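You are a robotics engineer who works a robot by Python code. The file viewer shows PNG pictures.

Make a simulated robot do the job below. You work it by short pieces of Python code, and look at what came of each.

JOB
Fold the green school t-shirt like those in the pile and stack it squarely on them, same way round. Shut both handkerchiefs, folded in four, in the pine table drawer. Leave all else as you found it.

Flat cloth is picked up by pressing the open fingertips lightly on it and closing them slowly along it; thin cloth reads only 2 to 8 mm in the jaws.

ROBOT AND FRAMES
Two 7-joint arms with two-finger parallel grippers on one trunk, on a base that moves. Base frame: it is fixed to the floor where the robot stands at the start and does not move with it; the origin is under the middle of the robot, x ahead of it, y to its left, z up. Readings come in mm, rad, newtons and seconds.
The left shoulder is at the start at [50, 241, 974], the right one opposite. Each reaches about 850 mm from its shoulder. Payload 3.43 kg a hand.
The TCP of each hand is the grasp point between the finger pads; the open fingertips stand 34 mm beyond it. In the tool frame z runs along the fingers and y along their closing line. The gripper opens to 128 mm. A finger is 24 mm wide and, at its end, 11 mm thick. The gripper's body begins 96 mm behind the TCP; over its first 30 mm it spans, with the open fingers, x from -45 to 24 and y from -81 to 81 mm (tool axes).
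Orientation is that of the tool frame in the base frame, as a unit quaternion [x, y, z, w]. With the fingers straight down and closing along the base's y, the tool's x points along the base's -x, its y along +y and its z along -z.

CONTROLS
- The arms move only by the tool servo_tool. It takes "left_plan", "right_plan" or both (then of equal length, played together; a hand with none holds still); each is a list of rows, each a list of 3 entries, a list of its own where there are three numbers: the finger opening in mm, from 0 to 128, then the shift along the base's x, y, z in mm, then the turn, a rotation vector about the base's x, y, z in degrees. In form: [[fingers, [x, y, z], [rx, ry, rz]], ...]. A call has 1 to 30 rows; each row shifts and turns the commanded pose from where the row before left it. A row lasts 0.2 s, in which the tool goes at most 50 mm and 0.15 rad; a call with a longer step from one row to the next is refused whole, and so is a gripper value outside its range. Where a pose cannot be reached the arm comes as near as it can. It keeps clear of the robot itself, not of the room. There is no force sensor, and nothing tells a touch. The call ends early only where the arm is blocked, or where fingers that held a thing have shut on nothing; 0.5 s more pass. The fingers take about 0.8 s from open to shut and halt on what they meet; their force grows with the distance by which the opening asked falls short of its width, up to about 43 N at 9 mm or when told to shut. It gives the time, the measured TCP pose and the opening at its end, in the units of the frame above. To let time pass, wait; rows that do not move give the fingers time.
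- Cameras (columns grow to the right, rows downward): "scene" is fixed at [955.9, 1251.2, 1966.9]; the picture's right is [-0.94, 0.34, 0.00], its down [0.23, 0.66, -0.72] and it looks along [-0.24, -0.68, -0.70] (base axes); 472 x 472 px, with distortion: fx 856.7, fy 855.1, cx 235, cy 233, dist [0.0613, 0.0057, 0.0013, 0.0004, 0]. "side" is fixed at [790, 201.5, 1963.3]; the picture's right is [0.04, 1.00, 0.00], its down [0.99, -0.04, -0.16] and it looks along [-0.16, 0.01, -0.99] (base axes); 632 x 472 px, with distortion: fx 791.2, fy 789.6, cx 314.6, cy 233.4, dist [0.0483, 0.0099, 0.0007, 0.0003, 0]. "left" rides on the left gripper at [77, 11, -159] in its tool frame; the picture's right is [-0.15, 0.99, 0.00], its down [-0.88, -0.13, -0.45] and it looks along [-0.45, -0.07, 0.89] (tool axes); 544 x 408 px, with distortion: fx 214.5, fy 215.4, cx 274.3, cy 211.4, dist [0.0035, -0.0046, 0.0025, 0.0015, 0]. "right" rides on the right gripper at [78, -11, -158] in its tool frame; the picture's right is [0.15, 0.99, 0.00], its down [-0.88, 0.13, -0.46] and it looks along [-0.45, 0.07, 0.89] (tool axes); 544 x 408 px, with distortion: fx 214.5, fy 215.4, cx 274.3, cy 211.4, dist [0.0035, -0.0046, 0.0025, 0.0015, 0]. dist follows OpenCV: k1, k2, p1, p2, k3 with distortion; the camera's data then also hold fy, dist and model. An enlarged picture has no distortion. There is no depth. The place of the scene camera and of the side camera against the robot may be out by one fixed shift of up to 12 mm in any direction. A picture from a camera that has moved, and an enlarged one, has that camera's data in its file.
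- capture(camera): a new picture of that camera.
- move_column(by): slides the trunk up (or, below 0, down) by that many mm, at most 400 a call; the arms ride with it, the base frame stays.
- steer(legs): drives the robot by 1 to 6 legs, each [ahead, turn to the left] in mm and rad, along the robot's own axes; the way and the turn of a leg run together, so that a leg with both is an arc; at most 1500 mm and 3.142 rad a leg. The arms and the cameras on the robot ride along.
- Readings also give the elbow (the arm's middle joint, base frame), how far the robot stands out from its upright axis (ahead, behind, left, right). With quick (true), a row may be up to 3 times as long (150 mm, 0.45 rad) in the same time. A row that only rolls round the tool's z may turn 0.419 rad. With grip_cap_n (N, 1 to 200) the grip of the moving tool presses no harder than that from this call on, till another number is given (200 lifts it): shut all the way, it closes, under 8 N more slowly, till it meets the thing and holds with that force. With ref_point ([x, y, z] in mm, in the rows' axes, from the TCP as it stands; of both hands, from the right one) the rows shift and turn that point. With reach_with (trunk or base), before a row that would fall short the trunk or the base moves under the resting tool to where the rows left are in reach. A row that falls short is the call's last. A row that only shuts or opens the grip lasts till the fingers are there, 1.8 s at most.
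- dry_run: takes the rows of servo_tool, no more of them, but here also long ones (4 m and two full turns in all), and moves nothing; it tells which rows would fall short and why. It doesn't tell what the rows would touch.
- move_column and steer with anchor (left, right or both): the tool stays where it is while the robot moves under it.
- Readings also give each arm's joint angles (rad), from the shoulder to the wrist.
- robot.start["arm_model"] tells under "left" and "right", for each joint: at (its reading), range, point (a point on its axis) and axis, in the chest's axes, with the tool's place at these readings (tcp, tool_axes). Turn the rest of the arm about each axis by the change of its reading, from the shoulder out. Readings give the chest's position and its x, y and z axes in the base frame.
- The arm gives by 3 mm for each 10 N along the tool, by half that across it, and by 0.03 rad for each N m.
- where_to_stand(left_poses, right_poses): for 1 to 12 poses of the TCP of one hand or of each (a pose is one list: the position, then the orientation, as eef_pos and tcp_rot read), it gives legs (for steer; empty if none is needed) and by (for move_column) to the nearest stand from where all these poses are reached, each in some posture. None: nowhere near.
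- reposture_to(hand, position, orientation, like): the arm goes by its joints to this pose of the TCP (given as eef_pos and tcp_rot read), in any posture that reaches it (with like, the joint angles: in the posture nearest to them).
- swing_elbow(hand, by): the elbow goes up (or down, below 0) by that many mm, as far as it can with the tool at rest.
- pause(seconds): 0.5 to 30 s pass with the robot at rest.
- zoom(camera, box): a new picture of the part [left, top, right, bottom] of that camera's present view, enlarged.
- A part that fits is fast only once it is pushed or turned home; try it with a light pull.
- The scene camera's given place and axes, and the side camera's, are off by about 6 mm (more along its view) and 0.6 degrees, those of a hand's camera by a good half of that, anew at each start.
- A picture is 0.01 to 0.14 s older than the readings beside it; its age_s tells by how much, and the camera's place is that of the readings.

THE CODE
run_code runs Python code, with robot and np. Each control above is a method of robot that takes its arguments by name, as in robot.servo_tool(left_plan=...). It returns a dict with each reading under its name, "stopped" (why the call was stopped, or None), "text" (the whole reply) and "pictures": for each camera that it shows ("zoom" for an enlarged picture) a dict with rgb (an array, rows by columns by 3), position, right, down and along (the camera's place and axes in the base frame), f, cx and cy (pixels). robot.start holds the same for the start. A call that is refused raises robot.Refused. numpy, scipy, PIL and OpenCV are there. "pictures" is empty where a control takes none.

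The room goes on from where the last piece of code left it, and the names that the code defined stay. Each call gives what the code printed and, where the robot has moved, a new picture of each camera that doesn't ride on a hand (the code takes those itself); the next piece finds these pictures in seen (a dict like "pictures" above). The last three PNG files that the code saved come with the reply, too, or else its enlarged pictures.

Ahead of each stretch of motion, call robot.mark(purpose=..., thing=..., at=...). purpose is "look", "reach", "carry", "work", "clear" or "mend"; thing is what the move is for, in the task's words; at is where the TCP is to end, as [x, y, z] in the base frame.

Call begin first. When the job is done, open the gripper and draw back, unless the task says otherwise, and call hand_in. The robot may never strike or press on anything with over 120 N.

Request:
begin()

```text
The code runs in /workdir/runs/start0.
t: 0.0
left_eef_pos: [428.7, 413.3, 975.6]
left_tcp_rot: [-0.002, 1.0, 0.001, 0.001]
left_grip_width: 128.0
left_joint angles: [-0.382, 2.241, 0.593, 1.473, 2.175, -1.724, 0.279]
left_elbow: [140.0, 477.0, 1154.0]
right_eef_pos: [372.6, -7.2, 935.8]
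right_tcp_rot: [0.0, 1.0, 0.0, 0.0]
right_grip_width: 128.0
right_joint angles: [2.065, 0.25, -1.503, 1.642, -1.075, 1.716, -1.696]
right_elbow: [318.0, -298.0, 1120.0]
trunk travel left (down, up): [-145.0, 256.0]
robot x, y, heading: [1.1, 0.6, -0.001]
stands out: [470.0, 280.0, 550.0, 350.0]
chest position: [0.0, -0.0, 973.6]
chest axes: [[1.0, 0.0, 0.0], [0.0, 1.0, 0.0], [0.0, 0.0, 1.0]]
at 0 s; pictures: scene, side
```

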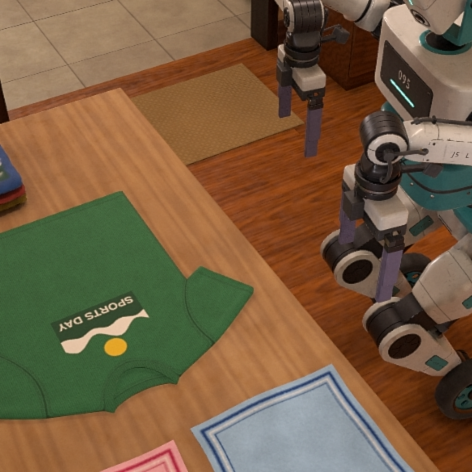

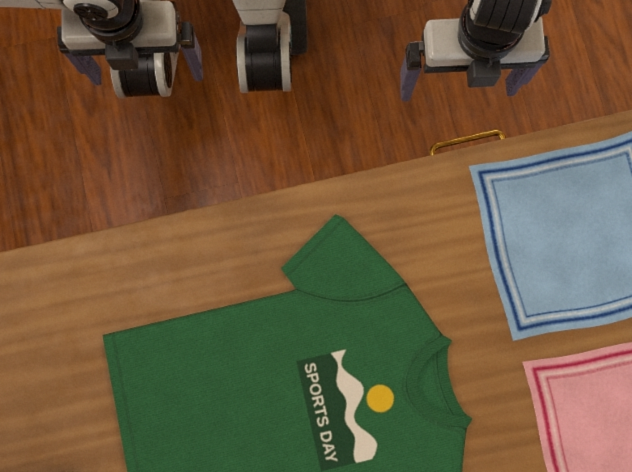

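```python
from PIL import Image
import cv2, json
print(robot.start.keys())
for k,v in robot.start.items():
    if k not in('pictures',): print(k, v)
for c in ['left','right']:
    r=robot.capture(camera=c)
    p=r['pictures'][c]
    print({k:v for k,v in p.items() if k!='rgb'})
    Image.fromarray(p['rgb']).resize((1088,816),Image.LANCZOS).save(c+'.png')
print({k:v for k,v in robot.start['pictures']['side'].items() if k!='rgb'})
```

```text
dict_keys(['stopped', 'text', 't', 'left_eef_pos', 'left_tcp_rot', 'left_grip_width', 'left_joint angles', 'left_elbow', 'right_eef_pos', 'right_tcp_rot', 'right_grip_width', 'right_joint angles', 'right_elbow', 'trunk travel left (down, up)', 'robot x, y, heading', 'stands out', 'chest position', 'chest axes', 'pictures', 'arm_model'])
stopped None
text t: 0.0
left_eef_pos: [428.7, 413.3, 975.6]
left_tcp_rot: [-0.002, 1.0, 0.001, 0.001]
left_grip_width: 128.0
left_joint angles: [-0.382, 2.241, 0.593, 1.473, 2.175, -1.724, 0.279]
left_elbow: [140.0, 477.0, 1154.0]
right_eef_pos: [372.6, -7.2, 935.8]
right_tcp_rot: [0.0, 1.0, 0.0, 0.0]
right_grip_width: 128.0
right_joint angles: [2.065, 0.25, -1.503, 1.642, -1.075, 1.716, -1.696]
right_elbow: [318.0, -298.0, 1120.0]
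trunk travel left (down, up): [-145.0, 256.0]
robot x, y, heading: [1.1, 0.6, -0.001]
stands out: [470.0, 280.0, 550.0, 350.0]
chest position: [0.0, -0.0, 973.6]
chest axes: [[1.0, 0.0, 0.0], [0.0, 1.0, 0.0], [0.0, 0.0, 1.0]]
t 0.0
left_eef_pos [428.7, 413.3, 975.6]
left_tcp_rot [-0.002, 1.0, 0.001, 0.001]
left_grip_width 128.0
left_joint angles [-0.382, 2.241, 0.593, 1.473, 2.175, -1.724, 0.279]
left_elbow [140.0, 477.0, 1154.0]
right_eef_pos [372.6, -7.2, 935.8]
right_tcp_rot [0.0, 1.0, 0.0, 0.0]
right_grip_width 128.0
right_joint angles [2.065, 0.25, -1.503, 1.642, -1.075, 1.716, -1.696]
right_elbow [318.0, -298.0, 1120.0]
trunk travel left (down, up) [-145.0, 256.0]
robot x, y, heading [1.1, 0.6, -0.001]
stands out [470.0, 280.0, 550.0, 350.0]
chest position [0.0, -0.0, 973.6]
chest axes [[1.0, 0.0, 0.0], [0.0, 1.0, 0.0], [0.0, 0.0, 1.0]]
arm_model {'left': {'at': [-0.38205, 2.241, 0.59376, 1.47271, 2.17555, -1.72473, 0.27855], 'range': [[-1.15192, 2.96706], [-0.40143, 2.56563], [-2.56563, 2.56563], [0.03491, 2.51327], [-2.86234, 2.86234], [-2.00713, 2.00713], [-3.00197, 3.00197]], 'point': [[50.0, 176.7, 0.0], [50.0, 241.1, 0.0], [71.5, 314.0, 53.6], [140.5, 477.1, 180.6], [234.5, 467.6, 206.7], [428.5, 412.7, 238.0], [428.5, 412.8, 183.0]], 'axis': [[0.0, -1.0, 0.0], [0.9279, 0.0, -0.3729], [-0.2316, -0.7836, -0.5764], [0.2769, 0.5149, -0.8113], [-0.9508, 0.2692, -0.1537], [-0.272, -0.9623, -0.0028], [-0.001, -0.0026, 1.0]], 'slides': [False, False, False, False, False, False, False], 'tcp': [428.7, 413.3, 2.0], 'tool_axes': [[-1.0, -0.0031, -0.001], [-0.0031, 1.0, 0.0026], [0.001, 0.0026, -1.0]]}, 'right': {'at': [2.06455, 0.24871, -1.50325, 1.64166, -1.0753, 1.71479, -1.69576], 'range': [[-1.15192, 2.96706], [-0.40143, 2.56563], [-2.56563, 2.56563], [0.03491, 2.51327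], [-2.86234, 2.86234], [-2.00713, 2.00713], [-3.00197, 3.00197]], 'point': [[50.0, -176.8, 0.0], [50.0, -241.2, 0.0], [129.4, -264.0, 42.7], [318.3, -298.1, 145.9], [347.4, -207.4, 169.1], [372.6, -7.1, 198.2], [372.6, -7.1, 143.2]], 'axis': [[0.0, -1.0, 0.0], [0.474, 0.0, -0.8805], [0.8534, -0.2462, 0.4594], [-0.4875, -0.0653, 0.8707], [0.1235, 0.982, 0.1429], [-0.9922, 0.1248, -0.0001], [0.0001, -0.0007, -1.0]], 'slides': [False, False, False, False, False, False, False], 'tcp': [372.6, -7.2, -37.8], 'tool_axes': [[-1.0, 0.0002, -0.0001], [0.0002, 1.0, -0.0007], [0.0001, -0.0007, -1.0]]}}
{'position': array([ 351.6,  424.7, 1133.1]), 'right': array([0.145 , 0.9895, 0.0018]), 'down': array([ 0.8797, -0.1297,  0.4575]), 'along': array([ 0.4529, -0.0647, -0.8892]), 'f': 214.5, 'cx': 274.3, 'cy': 211.4, 'fy': 215.4, 'dist': array([ 0.0035, -0.0046,  0.0025,  0.0015,  0.    ]), 'model': 'radial', 'age_s': 0.027}
{'position': array([ 296.3,  -18. , 1094.9]), 'right': array([-0.1445,  0.9895, -0.0022]), 'down': array([0.8801, 0.1296, 0.4568]), 'along': array([ 0.4523,  0.0641, -0.8895]), 'f': 214.5, 'cx': 274.3, 'cy': 211.4, 'fy': 215.4, 'dist': array([ 0.0035, -0.0046,  0.0025,  0.0015,  0.    ]), 'model': 'radial', 'age_s': 0.054}
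{'position': array([ 790. ,  201.5, 1963.3]), 'right': array([0.043 , 0.9991, 0.    ]), 'down': array([ 0.9864, -0.0424, -0.1587]), 'along': array([-0.1586,  0.0068, -0.9873]), 'f': 791.2, 'cx': 314.6, 'cy': 233.4, 'fy': 789.6, 'dist': array([0.0483, 0.0099, 0.0007, 0.0003, 0.    ]), 'model': 'radial', 'age_s': 0.068}
at 0 s; pictures: left.png, right.png
```

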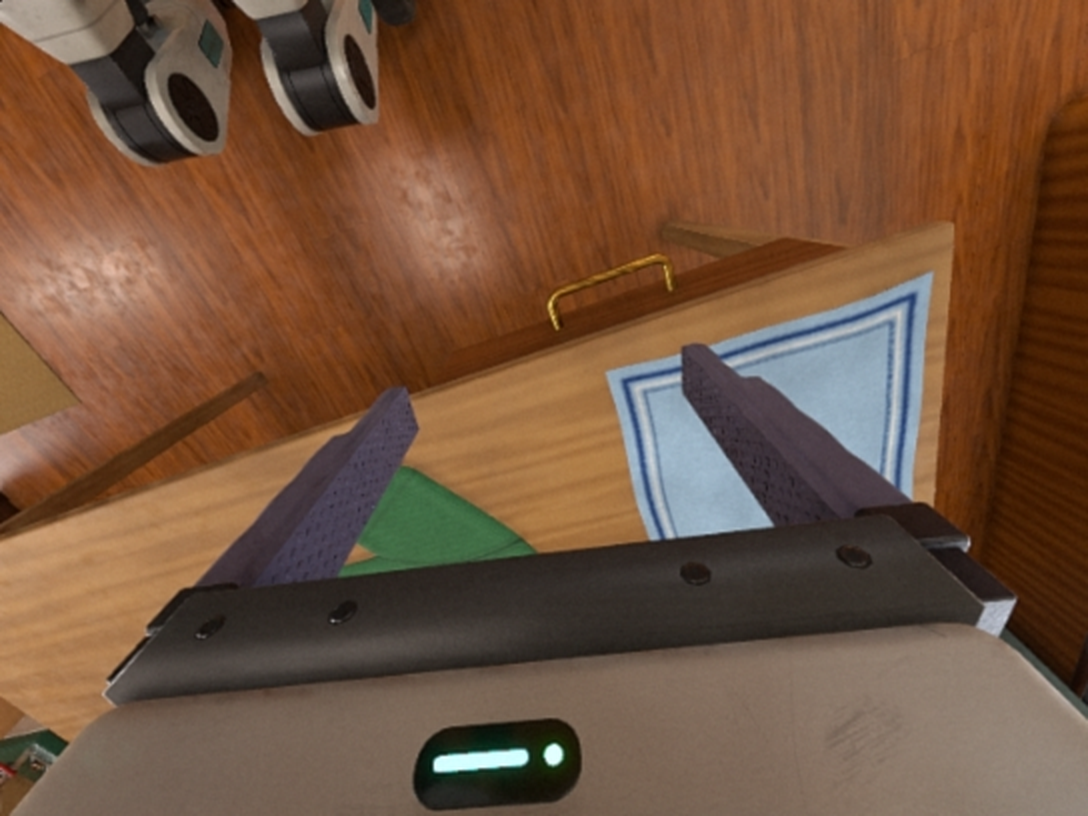

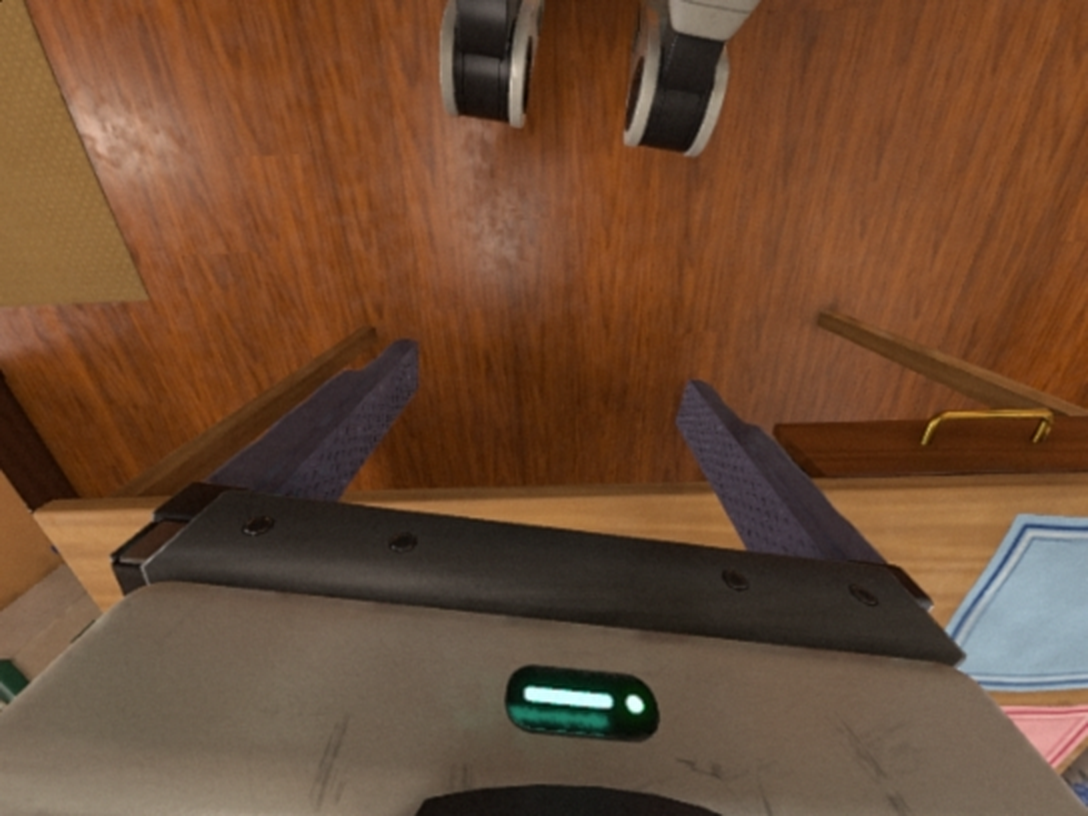

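```python
def save(p,name,s=1):
    im=Image.fromarray(p['rgb'])
    if s!=1: im=im.resize((int(im.width*s),int(im.height*s)),Image.LANCZOS)
    im.save(name)
S0=robot.start['pictures']
save(S0['scene'],'a.png',2.5); save(S0['side'],'b.png',2)
z=robot.zoom(camera='scene',box=[0,120,100,220])
print(z['pictures'].keys()); save(z['pictures']['zoom'],'c.png',1)
print({k:v for k,v in z['pictures']['zoom'].items() if k!='rgb'}, z['pictures']['zoom']['rgb'].shape)
```

```text
dict_keys(['zoom'])
{'position': array([ 955.9, 1251.2, 1966.9]), 'right': array([-0.9417,  0.3363,  0.    ]), 'down': array([ 0.2342,  0.6559, -0.7176]), 'along': array([-0.2413, -0.6758, -0.6965]), 'f': 4046.4, 'cx': 1106.5, 'cy': 533.6, 'age_s': 0.09} (472, 472, 3)
at 0 s; pictures: a.png, b.png, c.png
```

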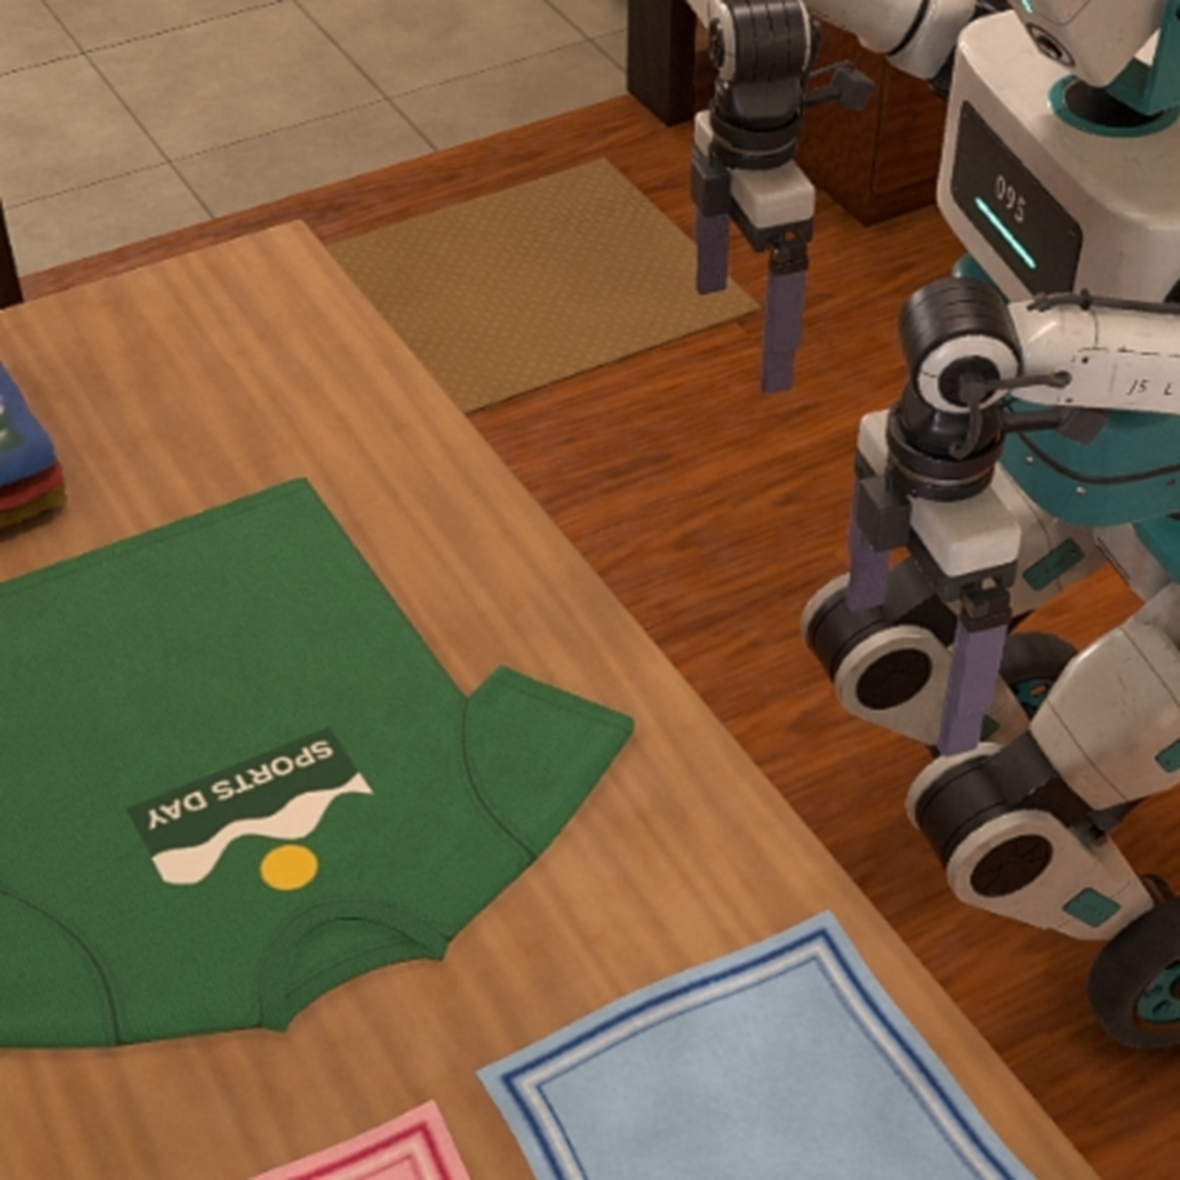

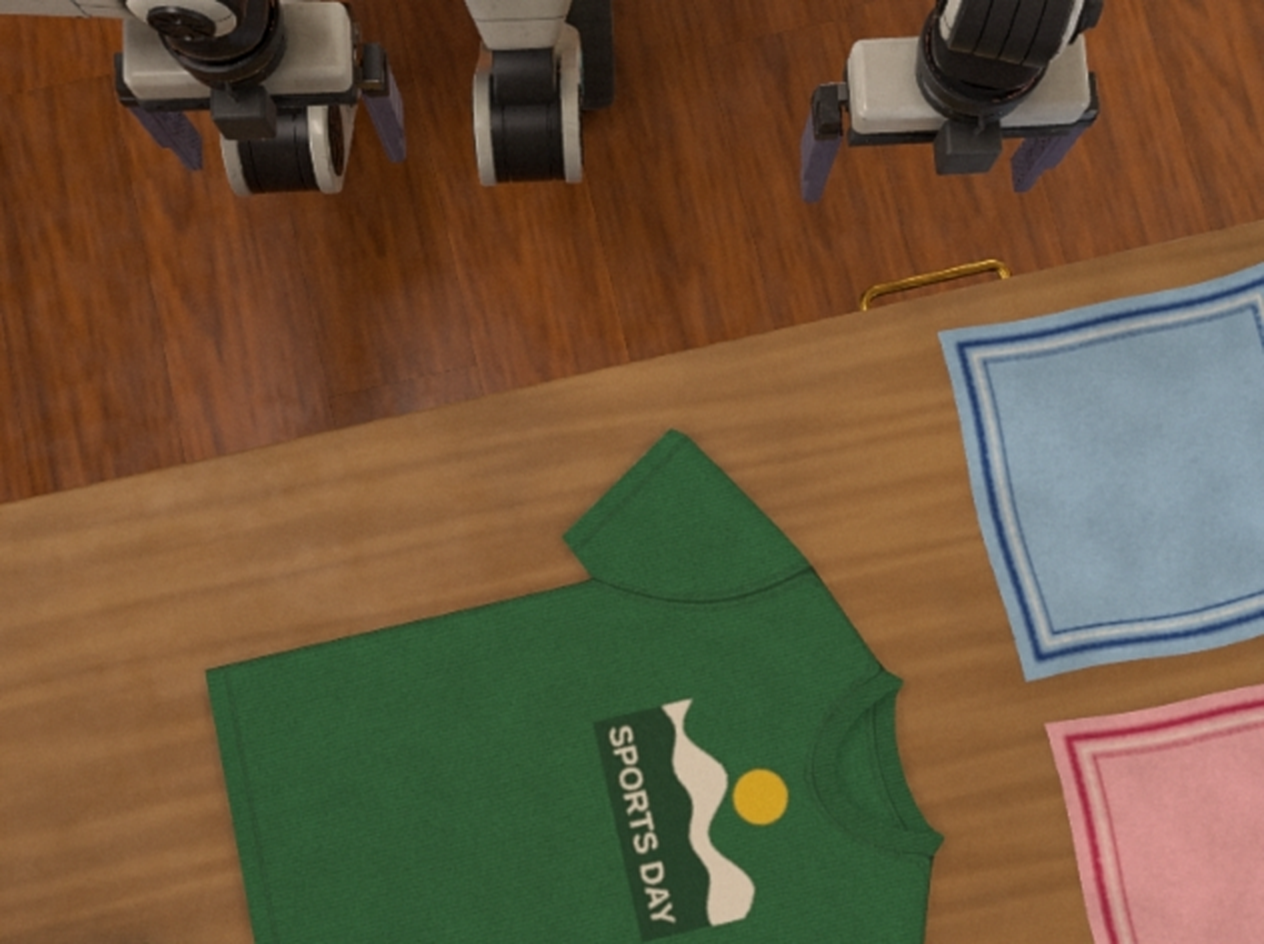

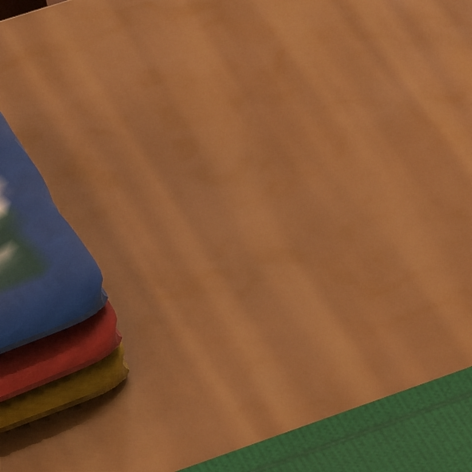

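```python
from scipy.spatial.transform import Rotation as Rot
np.set_printoptions(precision=1,suppress=True,linewidth=150)
def Kof(p): return np.array([[p['f'],0,p['cx']],[0,p.get('fy',p['f']),p['cy']],[0,0,1.]])
def Dof(p): return np.array(p.get('dist',np.zeros(5)),float)
def Rof(p): return np.array([p['right'],p['down'],p['along']],float)
def ray(p,uv,s=1):
    uv=(np.array(uv,float)+0.5)/s-0.5
    n=cv2.undistortPoints(uv.reshape(1,1,2),Kof(p),Dof(p)).ravel()
    d=Rof(p).T@np.array([n[0],n[1],1]); return np.array(p['position'],float),d/np.linalg.norm(d)
def onz(p,uv,z,s=1):
    o,d=ray(p,uv,s); return o+d*(z-o[2])/d[2]
def proj(p,P):
    P=np.array(P,float).reshape(-1,3); c=(P-p['position'])@Rof(p).T
    uv,_=cv2.projectPoints(c,np.zeros(3),np.zeros(3),Kof(p),Dof(p)); return uv.reshape(-1,2)
def tri(rs):
    A=np.zeros((3,3));b=np.zeros(3)
    for o,d in rs:
        M=np.eye(3)-np.outer(d,d);A+=M;b+=M@o
    X=np.linalg.solve(A,b)
    return X,[np.linalg.norm(np.cross(X-o,d)) for o,d in rs]
pts={'hem':((304,478),(206,671)),'slv_lo':((502,667),(564,538)),'slv_up':((633,721),(676,429)),'colL':((444,959),(902,682)),'colR':((286,1030),(943,840)),'sun':((289,867),(761,797)),'b1':((829,911),(939,331)),'b2':((477,1072),(1027,681)),'p1':((432,1100),(1045,724))}
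for k,(a,b) in pts.items():
    X,e=tri([ray(S0['scene'],a,2.5),ray(S0['side'],b,2)]); print(k,X,np.array(e))
L0=robot.capture(camera='left')['pictures']['left']; R0=robot.capture(camera='right')['pictures']['right']
print('b1 L',tri([ray(S0['side'],(939,331),2),ray(L0,(607,372),2)]), 'b1 R',tri([ray(S0['side'],(939,331),2),ray(R0,(1018,514),2)]), 'LR',tri([ray(L0,(607,372),2),ray(R0,(1018,514),2)]))
print('slv_up',tri([ray(S0['side'],(676,429),2),ray(L0,(407,464),2)]))
print('handle1',tri([ray(L0,(551,298),2),ray(R0,(940,415),2),ray(S0['side'],(868,293),2)]))
print('handle2',tri([ray(L0,(664,259),2),ray(R0,(1049,412),2),ray(S0['side'],(999,264),2)]))
```

```text
hem [ 731.6 -110.7  771.6] [7.1 7.1]
slv_lo [643.8 159.  774.9] [7.3 7.3]
slv_up [566.6 247.  776.5] [4.6 4.6]
colL [763.5 405.5 776.2] [6. 6.]
colR [877.7 426.3 779.5] [6.5 6.5]
sun [842.8 296.  779.3] [5.6 5.6]
b1 [498.4 453.6 771.3] [3.6 3.6]
b2 [767.8 497.5 776.3] [4.7 4.7]
p1 [800.2 507.7 776.6] [4. 4.]
b1 L (array([498.4, 457.3, 755.6]), [np.float64(1.1387855408630387), np.float64(1.1387855408628385)]) b1 R (array([496.1, 457.2, 767. ]), [np.float64(5.7320140948815945), np.float64(5.732014094881413)]) LR (array([491.4, 457.2, 771.1]), [np.float64(1.1633877447419343), np.float64(1.1633877447418841)])
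slv_up (array([567.6, 246.3, 758.8]), [np.float64(0.7122740033677001), np.float64(0.7122740033676392)])
handle1 (array([439.3, 416.7, 681.8]), [np.float64(2.0801459714162633), np.float64(6.192797598678679), np.float64(5.982100056935148)])
handle2 (array([418.5, 530.2, 680.6]), [np.float64(1.0599404637757304), np.float64(6.172181807644161), np.float64(7.155424123784815)])
at 0 s; pictures: none, as the robot has not moved
```

```python
def ortho(p,z,xr,yr,res=1.0,O=np.zeros(2),ang=0):
    # picture: rows = +x (down), cols = +y (right), in frame rotated by ang about O
    xs=np.arange(xr[0],xr[1],res); ys=np.arange(yr[0],yr[1],res)
    X,Y=np.meshgrid(xs,ys,indexing='ij')
    c,s=np.cos(ang),np.sin(ang)
    P=np.stack([O[0]+c*X-s*Y,O[1]+s*X+c*Y,np.full_like(X,z)],-1).reshape(-1,3)
    C=(P-p['position'])@Rof(p).T
    ok=C[:,2]>10
    x=C[:,0]/np.maximum(C[:,2],1e-3);y=C[:,1]/np.maximum(C[:,2],1e-3)
    k1,k2,p1,p2,k3=Dof(p); r2=x*x+y*y; ok&=r2<3.2
    rad=1+k1*r2+k2*r2*r2
    xd=x*rad+2*p1*x*y+p2*(r2+2*x*x); yd=y*rad+p1*(r2+2*y*y)+2*p2*x*y
    K=Kof(p); u=K[0,0]*xd+K[0,2]; v=K[1,1]*yd+K[1,2]
    u[~ok]=-10; v[~ok]=-10
    return cv2.remap(p['rgb'],u.reshape(X.shape).astype(np.float32),v.reshape(X.shape).astype(np.float32),cv2.INTER_CUBIC)
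def grid(im,xr,yr,res=1.0,step=100):
    im=im.copy(); ov=im.copy()
    for x in np.arange(np.ceil(xr[0]/step)*step,xr[1],step):
        r=int(round((x-xr[0])/res)); cv2.line(ov,(0,r),(im.shape[1],r),(255,255,255),1); cv2.putText(im,str(int(x)),(2,r-2),0,0.45,(255,255,0),1);cv2.putText(ov,str(int(x)),(2,r-2),0,0.45,(255,255,0),1)
    for y in np.arange(np.ceil(yr[0]/step)*step,yr[1],step):
        c=int(round((y-yr[0])/res)); cv2.line(ov,(c,0),(c,im.shape[0]),(255,255,255),1); cv2.putText(im,str(int(y)),(c+2,12),0,0.45,(255,255,0),1);cv2.putText(ov,str(int(y)),(c+2,12),0,0.45,(255,255,0),1)
    return cv2.addWeighted(im,0.7,ov,0.3,0)
xr=(350,1300);yr=(-650,850)
a=ortho(S0['side'],770,xr,yr,1.25); b=ortho(S0['scene'],770,xr,yr,1.25); l=ortho(L0,770,xr,yr,1.25)
m=a.copy(); m[a.sum(2)==0]=b[a.sum(2)==0]; k=m.sum(2)==0; m[k]=l[k]
Image.fromarray(grid(m,xr,yr,1.25)).save('a.png')
Image.fromarray(grid(b,xr,yr,1.25)).save('b.png')
```

```text
at 0 s; pictures: a.png, b.png
```

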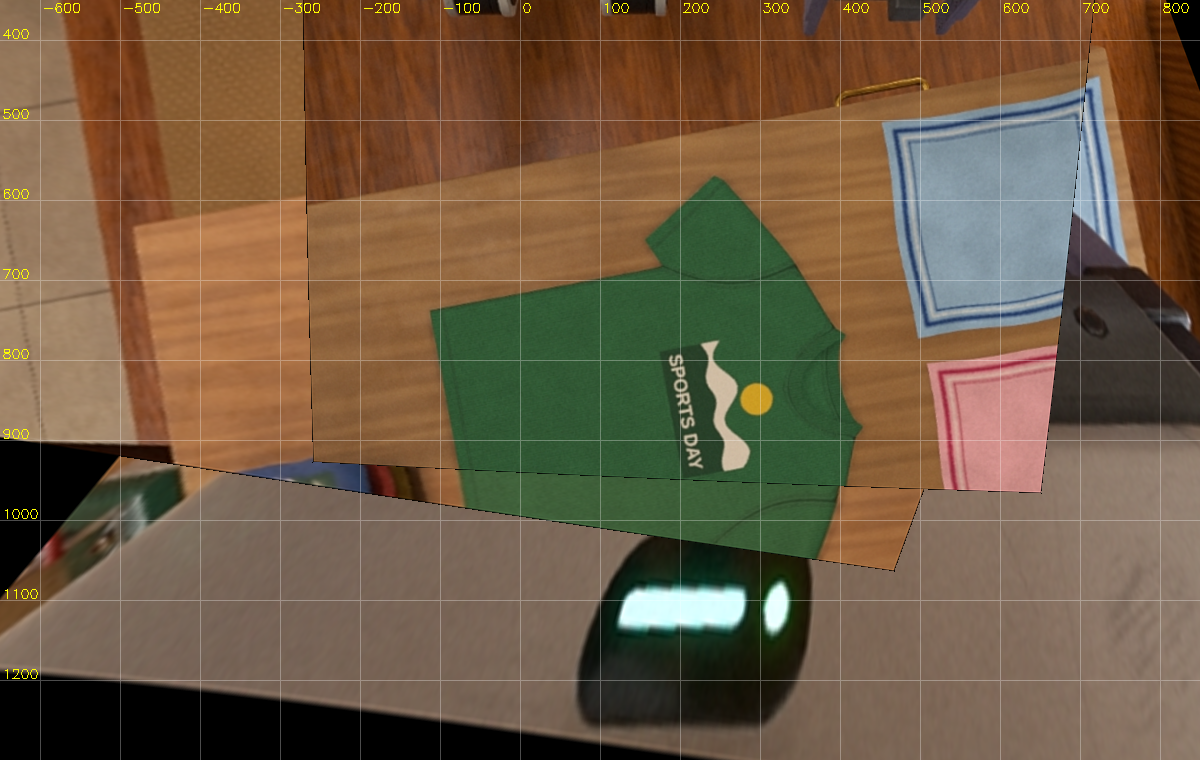

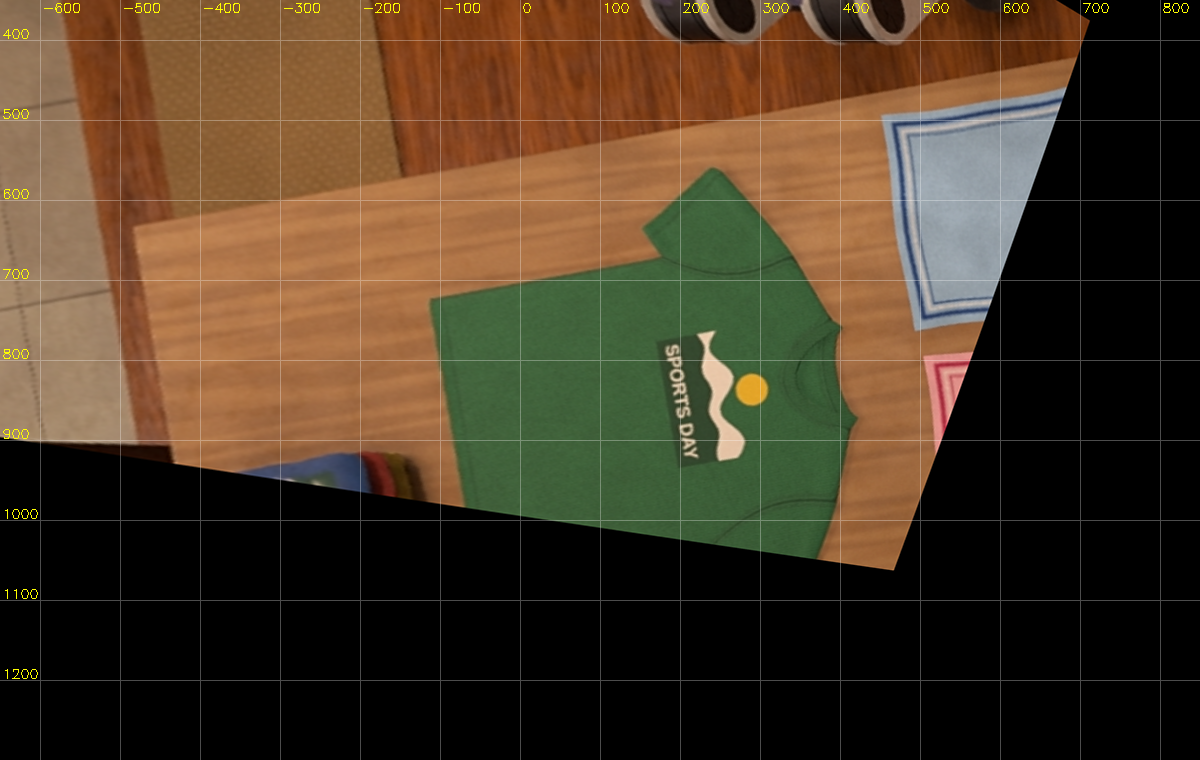

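```python
def ony(p,uv,y,s=1):
    o,d=ray(p,uv,s); return o+d*(y-o[1])/d[1]
print('display',ony(S0['scene'],(1013,205),0,2.5), ony(S0['scene'],(1005,232),0,2.5))
print('knee L outer disc',tri([ray(S0['scene'],(1008,863),2.5),ray(L0,(360,70),2)]))
print('knee R inner disc',tri([ray(S0['scene'],(894,678),2.5),ray(L0,(192,105),2)]))
print('knee L front',tri([ray(S0['side'],(528,182),2),ray(R0,(662,151),2)]))
print('table legs', onz(R0,(825,320),0,2), onz(R0,(370,332),0,2), onz(L0,(668,232),0,2), onz(L0,(260,378),0,2))
print('drawer corner lower',tri([ray(R0,(775,426),2),ray(L0,(455,352),2)]))
z=robot.zoom(camera='scene',box=[300,0,472,172]); save(z['pictures']['zoom'],'a.png',2)
z=robot.zoom(camera='scene',box=[280,140,472,332]); save(z['pictures']['zoom'],'b.png',2)
z=robot.zoom(camera='scene',box=[0,140,78,218]); save(z['pictures']['zoom'],'c.png',2)
```

```text
display [147.3   0.  983.3] [150.5   0.  958. ]
knee L outer disc (array([143.8, 176.5, 346.4]), [np.float64(3.103367423566231), np.float64(3.1033674235662576)])
knee R inner disc (array([139.1, -90.9, 336.8]), [np.float64(1.4922052514040294), np.float64(1.4922052514043231)])
knee L front (array([214.6, 125.2, 361.4]), [np.float64(10.440696898635531), np.float64(10.440696898635482)])
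table legs [458.  712.5   0. ] [ 657.8 -437.4    0. ] [456.9 701.7   0. ] [ 666.7 -443.6    0. ]
drawer corner lower (array([495.8, 288.5, 629. ]), [np.float64(0.5330766270765741), np.float64(0.5330766270765774)])
at 0 s; pictures: a.png, b.png, c.png
```

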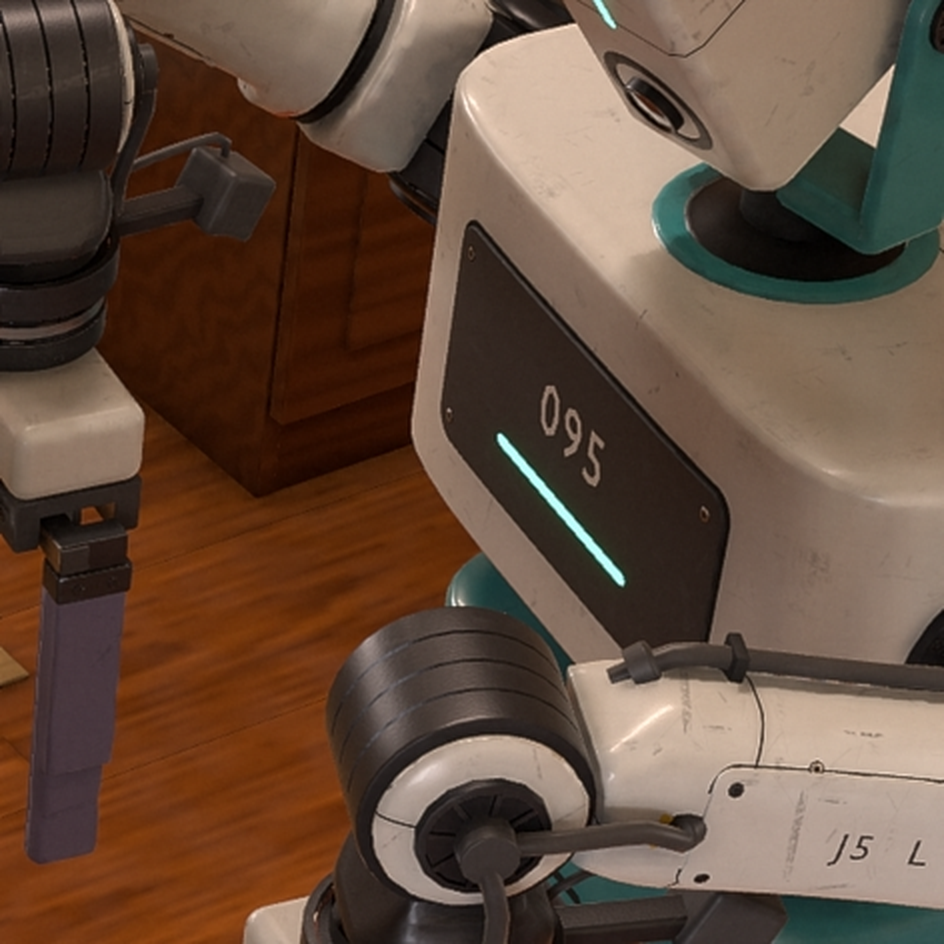

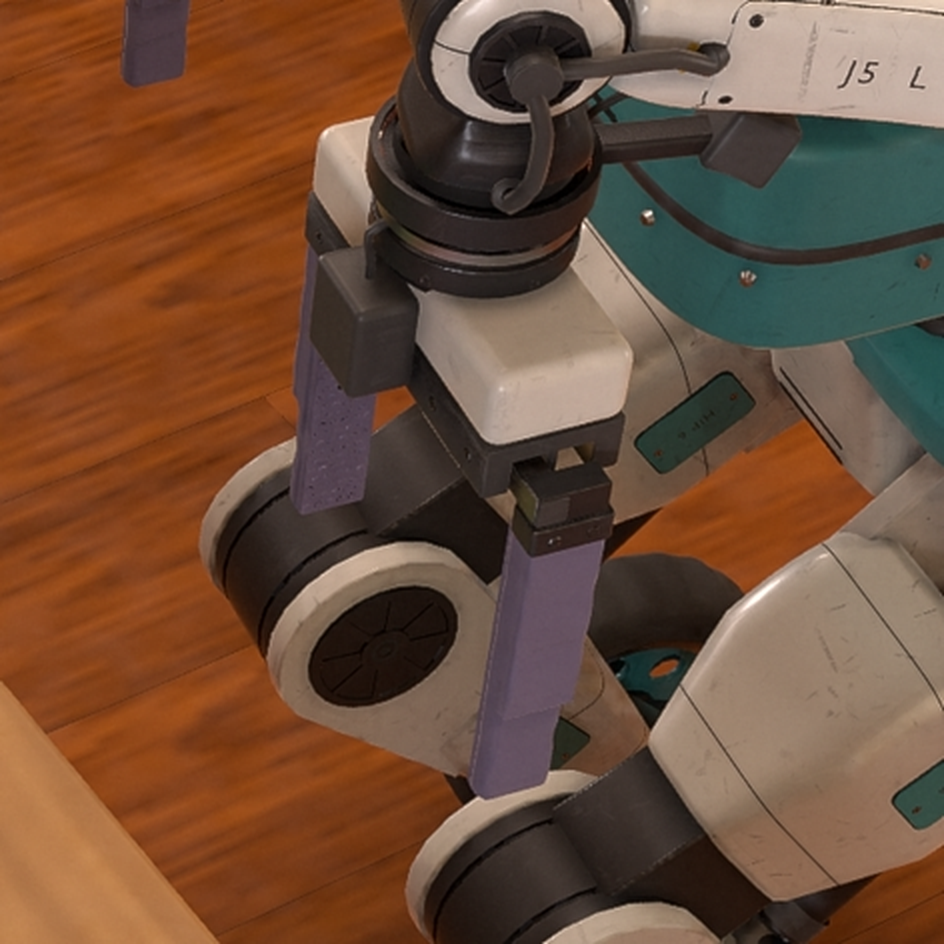

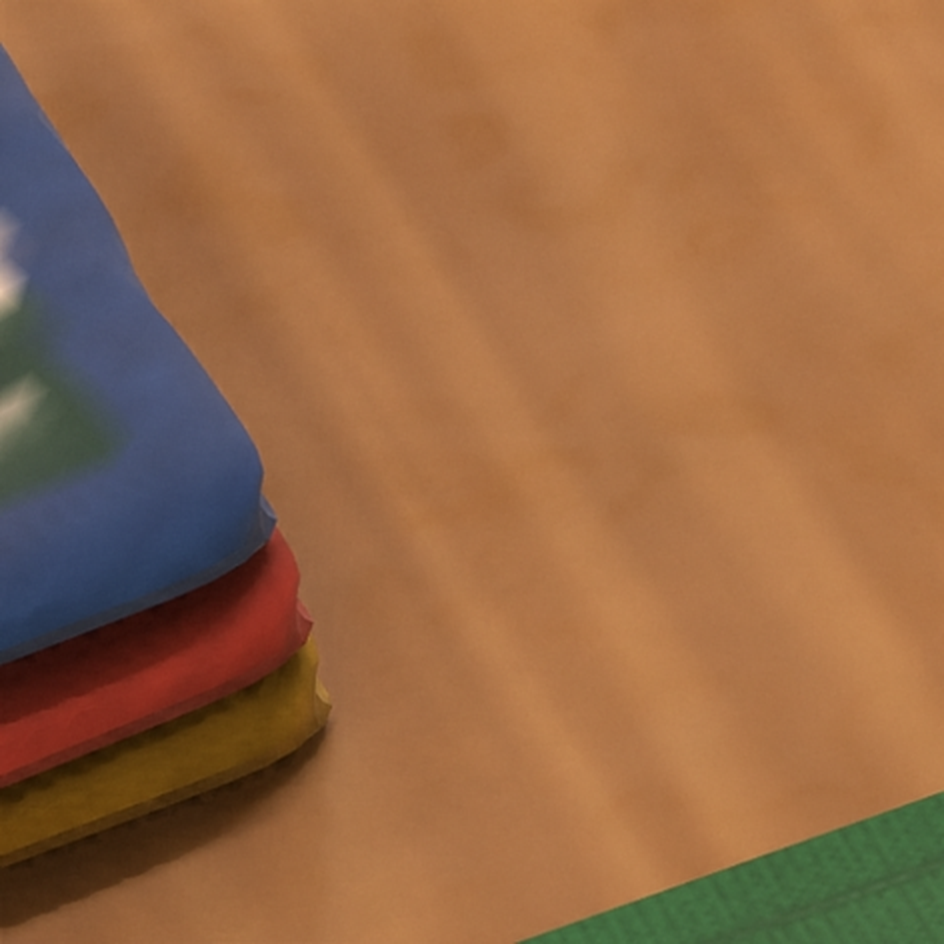

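```python
e1=onz(S0['side'],(0,504),768,2); e2=onz(S0['side'],(1262,222),768,2); print(e1,e2,np.degrees(np.arctan2(e1[0]-e2[0],e2[1]-e1[1])))
e1=onz(S0['scene'],(302,220),768,2.5); e2=onz(S0['scene'],(1100,1178),768,2.5); print(e1,e2,np.degrees(np.arctan2(e1[0]-e2[0],e2[1]-e1[1])))
e1=onz(R0,(50,500),768,2); e2=onz(R0,(1086,474),768,2); print(e1,e2,np.degrees(np.arctan2(e1[0]-e2[0],e2[1]-e1[1])))
e1=onz(L0,(0,540),768,2); e2=onz(L0,(950,223),768,2); print(e1,e2,np.degrees(np.arctan2(e1[0]-e2[0],e2[1]-e1[1])))
# fingertips seen by the fixed cameras vs told
for nm,P in [('R-',(372.6,-7.2-69.5,901.8)),('R+',(372.6,-7.2+69.5,901.8)),('L-',(428.7,413.3-69.5,941.6)),('L+',(428.7,413.3+69.5,941.6))]:
    print(nm,(proj(S0['scene'],P)+.5)*2.5-.5,(proj(S0['side'],P)+.5)*2-.5)
```

```text
[ 605.5 -267.5  768. ] [425.6 709.1 768. ] 10.43875522104267
[ 631.7 -483.9  768. ] [420.  694.2 768. ] 10.18697972226732
[ 611.  -453.4  768. ] [440.9 494.4 768. ] 10.1720108633605
[ 590.1 -232.2  768. ] [410.1 729.6 768. ] 10.60236366077707
R- [[712.  290.9]] [[206.6 137.1]]
R+ [[778.3 390.3]] [[405.9 129.7]]
L- [[870.3 608.5]] [[817.9 170.3]]
L+ [[964.  753.9]] [[1025.   161.1]]
at 0 s; pictures: none, as the robot has not moved
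```

```python
TH=np.radians(10.3)
RT=Rot.from_euler('z',TH)
def W(p): return RT.apply(np.array(p,float))      # table frame (u,v,z) -> base
def T(p): return RT.inv().apply(np.array(p,float))
DOWN=Rot.from_quat([0,1,0,0])
def ori(yaw=0,tu=0,tv=0):
    # fingers down, closing along v; yaw about z (deg); then lean finger direction toward +u by tu, toward +v by tv
    lean=Rot.from_rotvec(np.radians([tv,-tu,0]))
    return RT*lean*Rot.from_euler('z',yaw,degrees=True)*DOWN
ST=dict(robot.start)
def upd(r):
    global ST
    for k,v in r.items():
        if k not in('pictures',): ST[k]=v
    return r
def pose(h): return T(ST[h+'_eef_pos']),Rot.from_quat(ST[h+'_tcp_rot'])
def show(r=None):
    if r is not None and r.get('stopped'): print('STOPPED',r['stopped'])
    for h in('left','right'):
        p,R=pose(h); Rt=RT.inv()*R
        print(h,'uvz',p,'z_tool',np.round(Rt.apply([0,0,1]),2).tolist(),'y_tool',np.round(Rt.apply([0,1,0]),2).tolist(),'grip',ST[h+'_grip_width'],'q',ST[h+'_joint angles'],'elb',T(ST[h+'_elbow']))
    b=ST['robot x, y, heading']; print('t',ST['t'],'base',T([b[0],b[1],0])[:2],round(np.degrees(b[2]),1),'chest',ST['chest position'],ST['trunk travel left (down, up)'])
robot.mark(purpose='reach',thing='green school t-shirt',at=W([700,-30,936]).tolist())
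r=upd(robot.steer(legs=[[300,0.18]])); print(r['text']); show(r)
```

```text
t: 2.2
left_eef_pos: [642.3, 509.7, 975.6]
left_tcp_rot: [-0.092, 0.996, 0.002, 0.0]
left_grip_width: 128.0
left_joint angles: [-0.38, 2.239, 0.593, 1.475, 2.175, -1.726, 0.279]
left_elbow: [347.0, 521.0, 1154.0]
right_eef_pos: [662.9, 85.9, 935.7]
right_tcp_rot: [-0.09, 0.996, -0.001, 0.0]
right_grip_width: 128.0
right_joint angles: [2.065, 0.248, -1.503, 1.642, -1.075, 1.716, -1.696]
right_elbow: [661.0, -210.0, 1119.0]
trunk travel left (down, up): [-145.0, 256.0]
robot x, y, heading: [292.9, 26.9, 0.176]
stands out: [470.0, 280.0, 550.0, 350.0]
chest position: [295.1, 26.3, 973.6]
chest axes: [[0.9838, 0.1791, -0.0002], [-0.1791, 0.9838, 0.0], [0.0002, 0.0, 1.0]]
left uvz [723.1 386.6 975.6] z_tool [0.0, 0.0, -1.0] y_tool [-0.0, 1.0, 0.0] grip 128.0 q [-0.38, 2.239, 0.593, 1.475, 2.175, -1.726, 0.279] elb [ 434.6  450.6 1154. ]
right uvz [667.6 -34.  935.7] z_tool [-0.0, -0.0, -1.0] y_tool [-0.0, 1.0, -0.0] grip 128.0 q [2.065, 0.248, -1.503, 1.642, -1.075, 1.716, -1.696] elb [ 612.8 -324.8 1119. ]
t 2.2 base [293.  -25.9] 10.1 chest [295.1, 26.3, 973.6] [-145.0, 256.0]
at 2 s; pictures: scene, side
```

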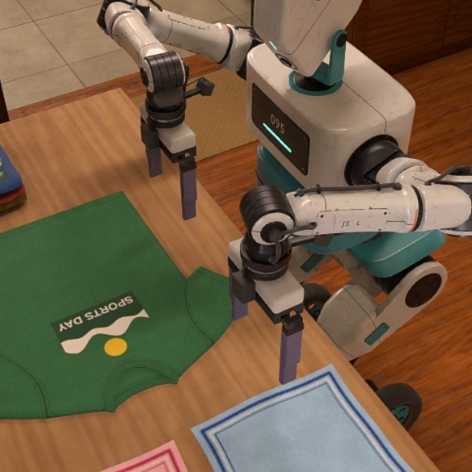

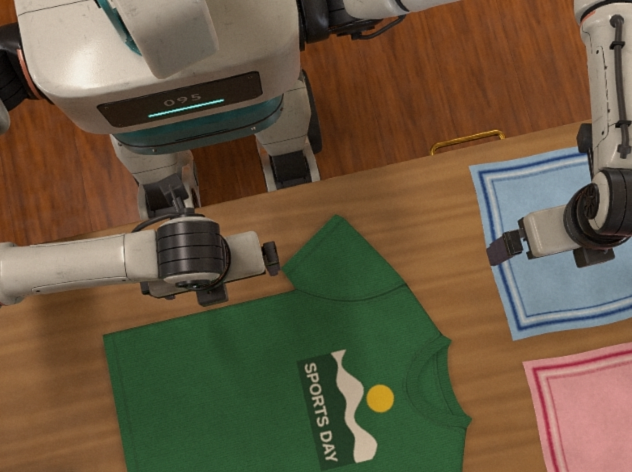

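```python
from scipy.spatial.transform import Slerp
GR={'left':128.,'right':128.}
def seq_rows(h,poses,start=None):
    p,R=start if start is not None else pose(h)
    rows=[]
    for (q,Q,g) in poses:
        q=np.array(q,float)
        rows.append([float(np.clip(g,0,128)),np.round(W(q-p),2).tolist(),np.round((Q*R.inv()).as_rotvec(degrees=True),3).tolist()])
        p,R=q,Q
    return rows
def path(wps,step=40,rstep=0.13,starts=None):
    """wps: {hand:[(pos,Rot|None,grip|None[,step]),...]} -> per-row poses, hands in step"""
    hs=list(wps); out={h:[] for h in hs}
    cur={h:((starts or {}).get(h) or (*pose(h),GR[h])) for h in hs}
    for i in range(len(wps[hs[0]])):
        n=1; tg={}
        for h in hs:
            w=wps[h][i]; p,R,g=cur[h]
            q=p if w[0] is None else np.array(w[0],float); Q=R if w[1] is None else w[1]; G=g if w[2] is None else w[2]
            st=w[3] if len(w)>3 else step
            n=max(n,int(np.ceil(np.linalg.norm(q-p)/st-1e-6)),int(np.ceil((Q*R.inv()).magnitude()/rstep-1e-6)))
            tg[h]=(q,Q,G)
        for h in hs:
            p,R,g=cur[h]; q,Q,G=tg[h]; dv=(Q*R.inv()).as_rotvec()
            for k in range(1,n+1):
                t=k/n; out[h].append((p+(q-p)*t,Rot.from_rotvec(dv*t)*R,g+(G-g)*t))
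            cur[h]=tg[h]
    return out
def dry(P):
    n=len(next(iter(P.values()))); idx=list(range(n)) if n<=30 else sorted(set(np.linspace(0,n-1,30).round().astype(int)))
    r=robot.dry_run(**{h+'_plan':seq_rows(h,[P[h][i] for i in idx]) for h in P}); print(n,'rows:',r['text']); return r
def run(P,**kw):
    n=len(next(iter(P.values()))); rows={h:seq_rows(h,P[h]) for h in P}
    k=int(np.ceil(n/30)); b=np.linspace(0,n,k+1).round().astype(int)
    for a,c in zip(b[:-1],b[1:]):
        r=upd(robot.servo_tool(**{h+'_plan':rows[h][a:c] for h in P},**kw))
        for h in P: GR[h]=rows[h][c-1][0]
        if r.get('stopped'): print('STOPPED',r['stopped'],'in rows',a,c); print(r['text']); break
    return r
def cap(c): return robot.capture(camera=c)['pictures'][c]
def zm(c,box): return robot.zoom(camera=c,box=[int(b) for b in box])['pictures']['zoom']
P=path({'right':[((850,-330,1010),ori(0,20),128)],'left':[((850,230,1010),ori(0,20),128)]})
dry(P)
```

```text
9 rows: every row is in reach
at 2 s; pictures: scene, side
```

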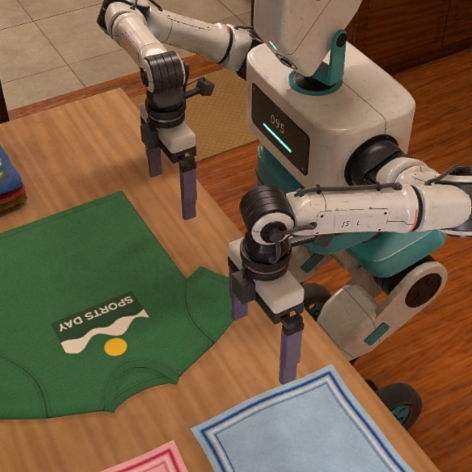

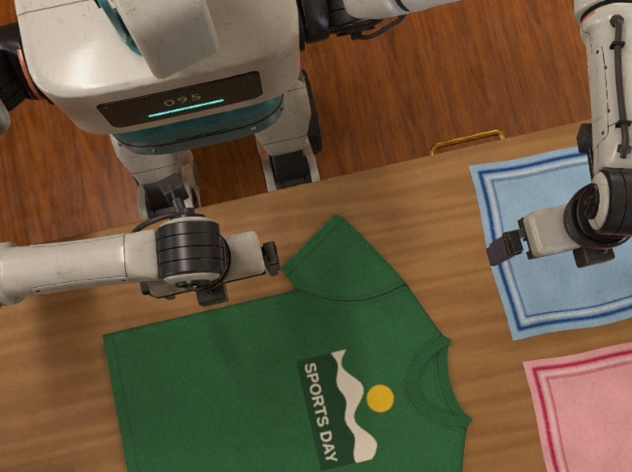

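```python
P=path({'right':[((850,-400,1010),ori(0,20),128)],'left':[((850,230,1010),ori(0,20),128)]})
robot.mark(purpose='look',thing='pile of t-shirts',at=W((850,-400,1010)).tolist())
r=run(P); show(r)
L1=cap('left');R1=cap('right'); save(L1,'a.png',2); save(R1,'b.png',2)
```

```text
left uvz [ 850.8  230.5 1009.5] z_tool [0.34, 0.0, -0.94] y_tool [-0.0, 1.0, 0.0] grip 128.0 q [-0.702, 2.505, 1.038, 1.375, 2.012, -1.464, 0.604] elb [ 520.3  385.2 1165. ]
right uvz [ 850.3 -400.3 1010.5] z_tool [0.34, 0.0, -0.94] y_tool [-0.01, 1.0, 0.0] grip 128.0 q [2.089, 0.887, -1.52, 1.274, -1.518, 1.773, -2.751] elb [ 528.9 -495.6 1079. ]
t 5.0 base [292.  -25.8] 10.6 chest [295.6, 26.4, 973.3] [-145.0, 256.0]
at 5 s; pictures: scene, side, a.png, b.png
```

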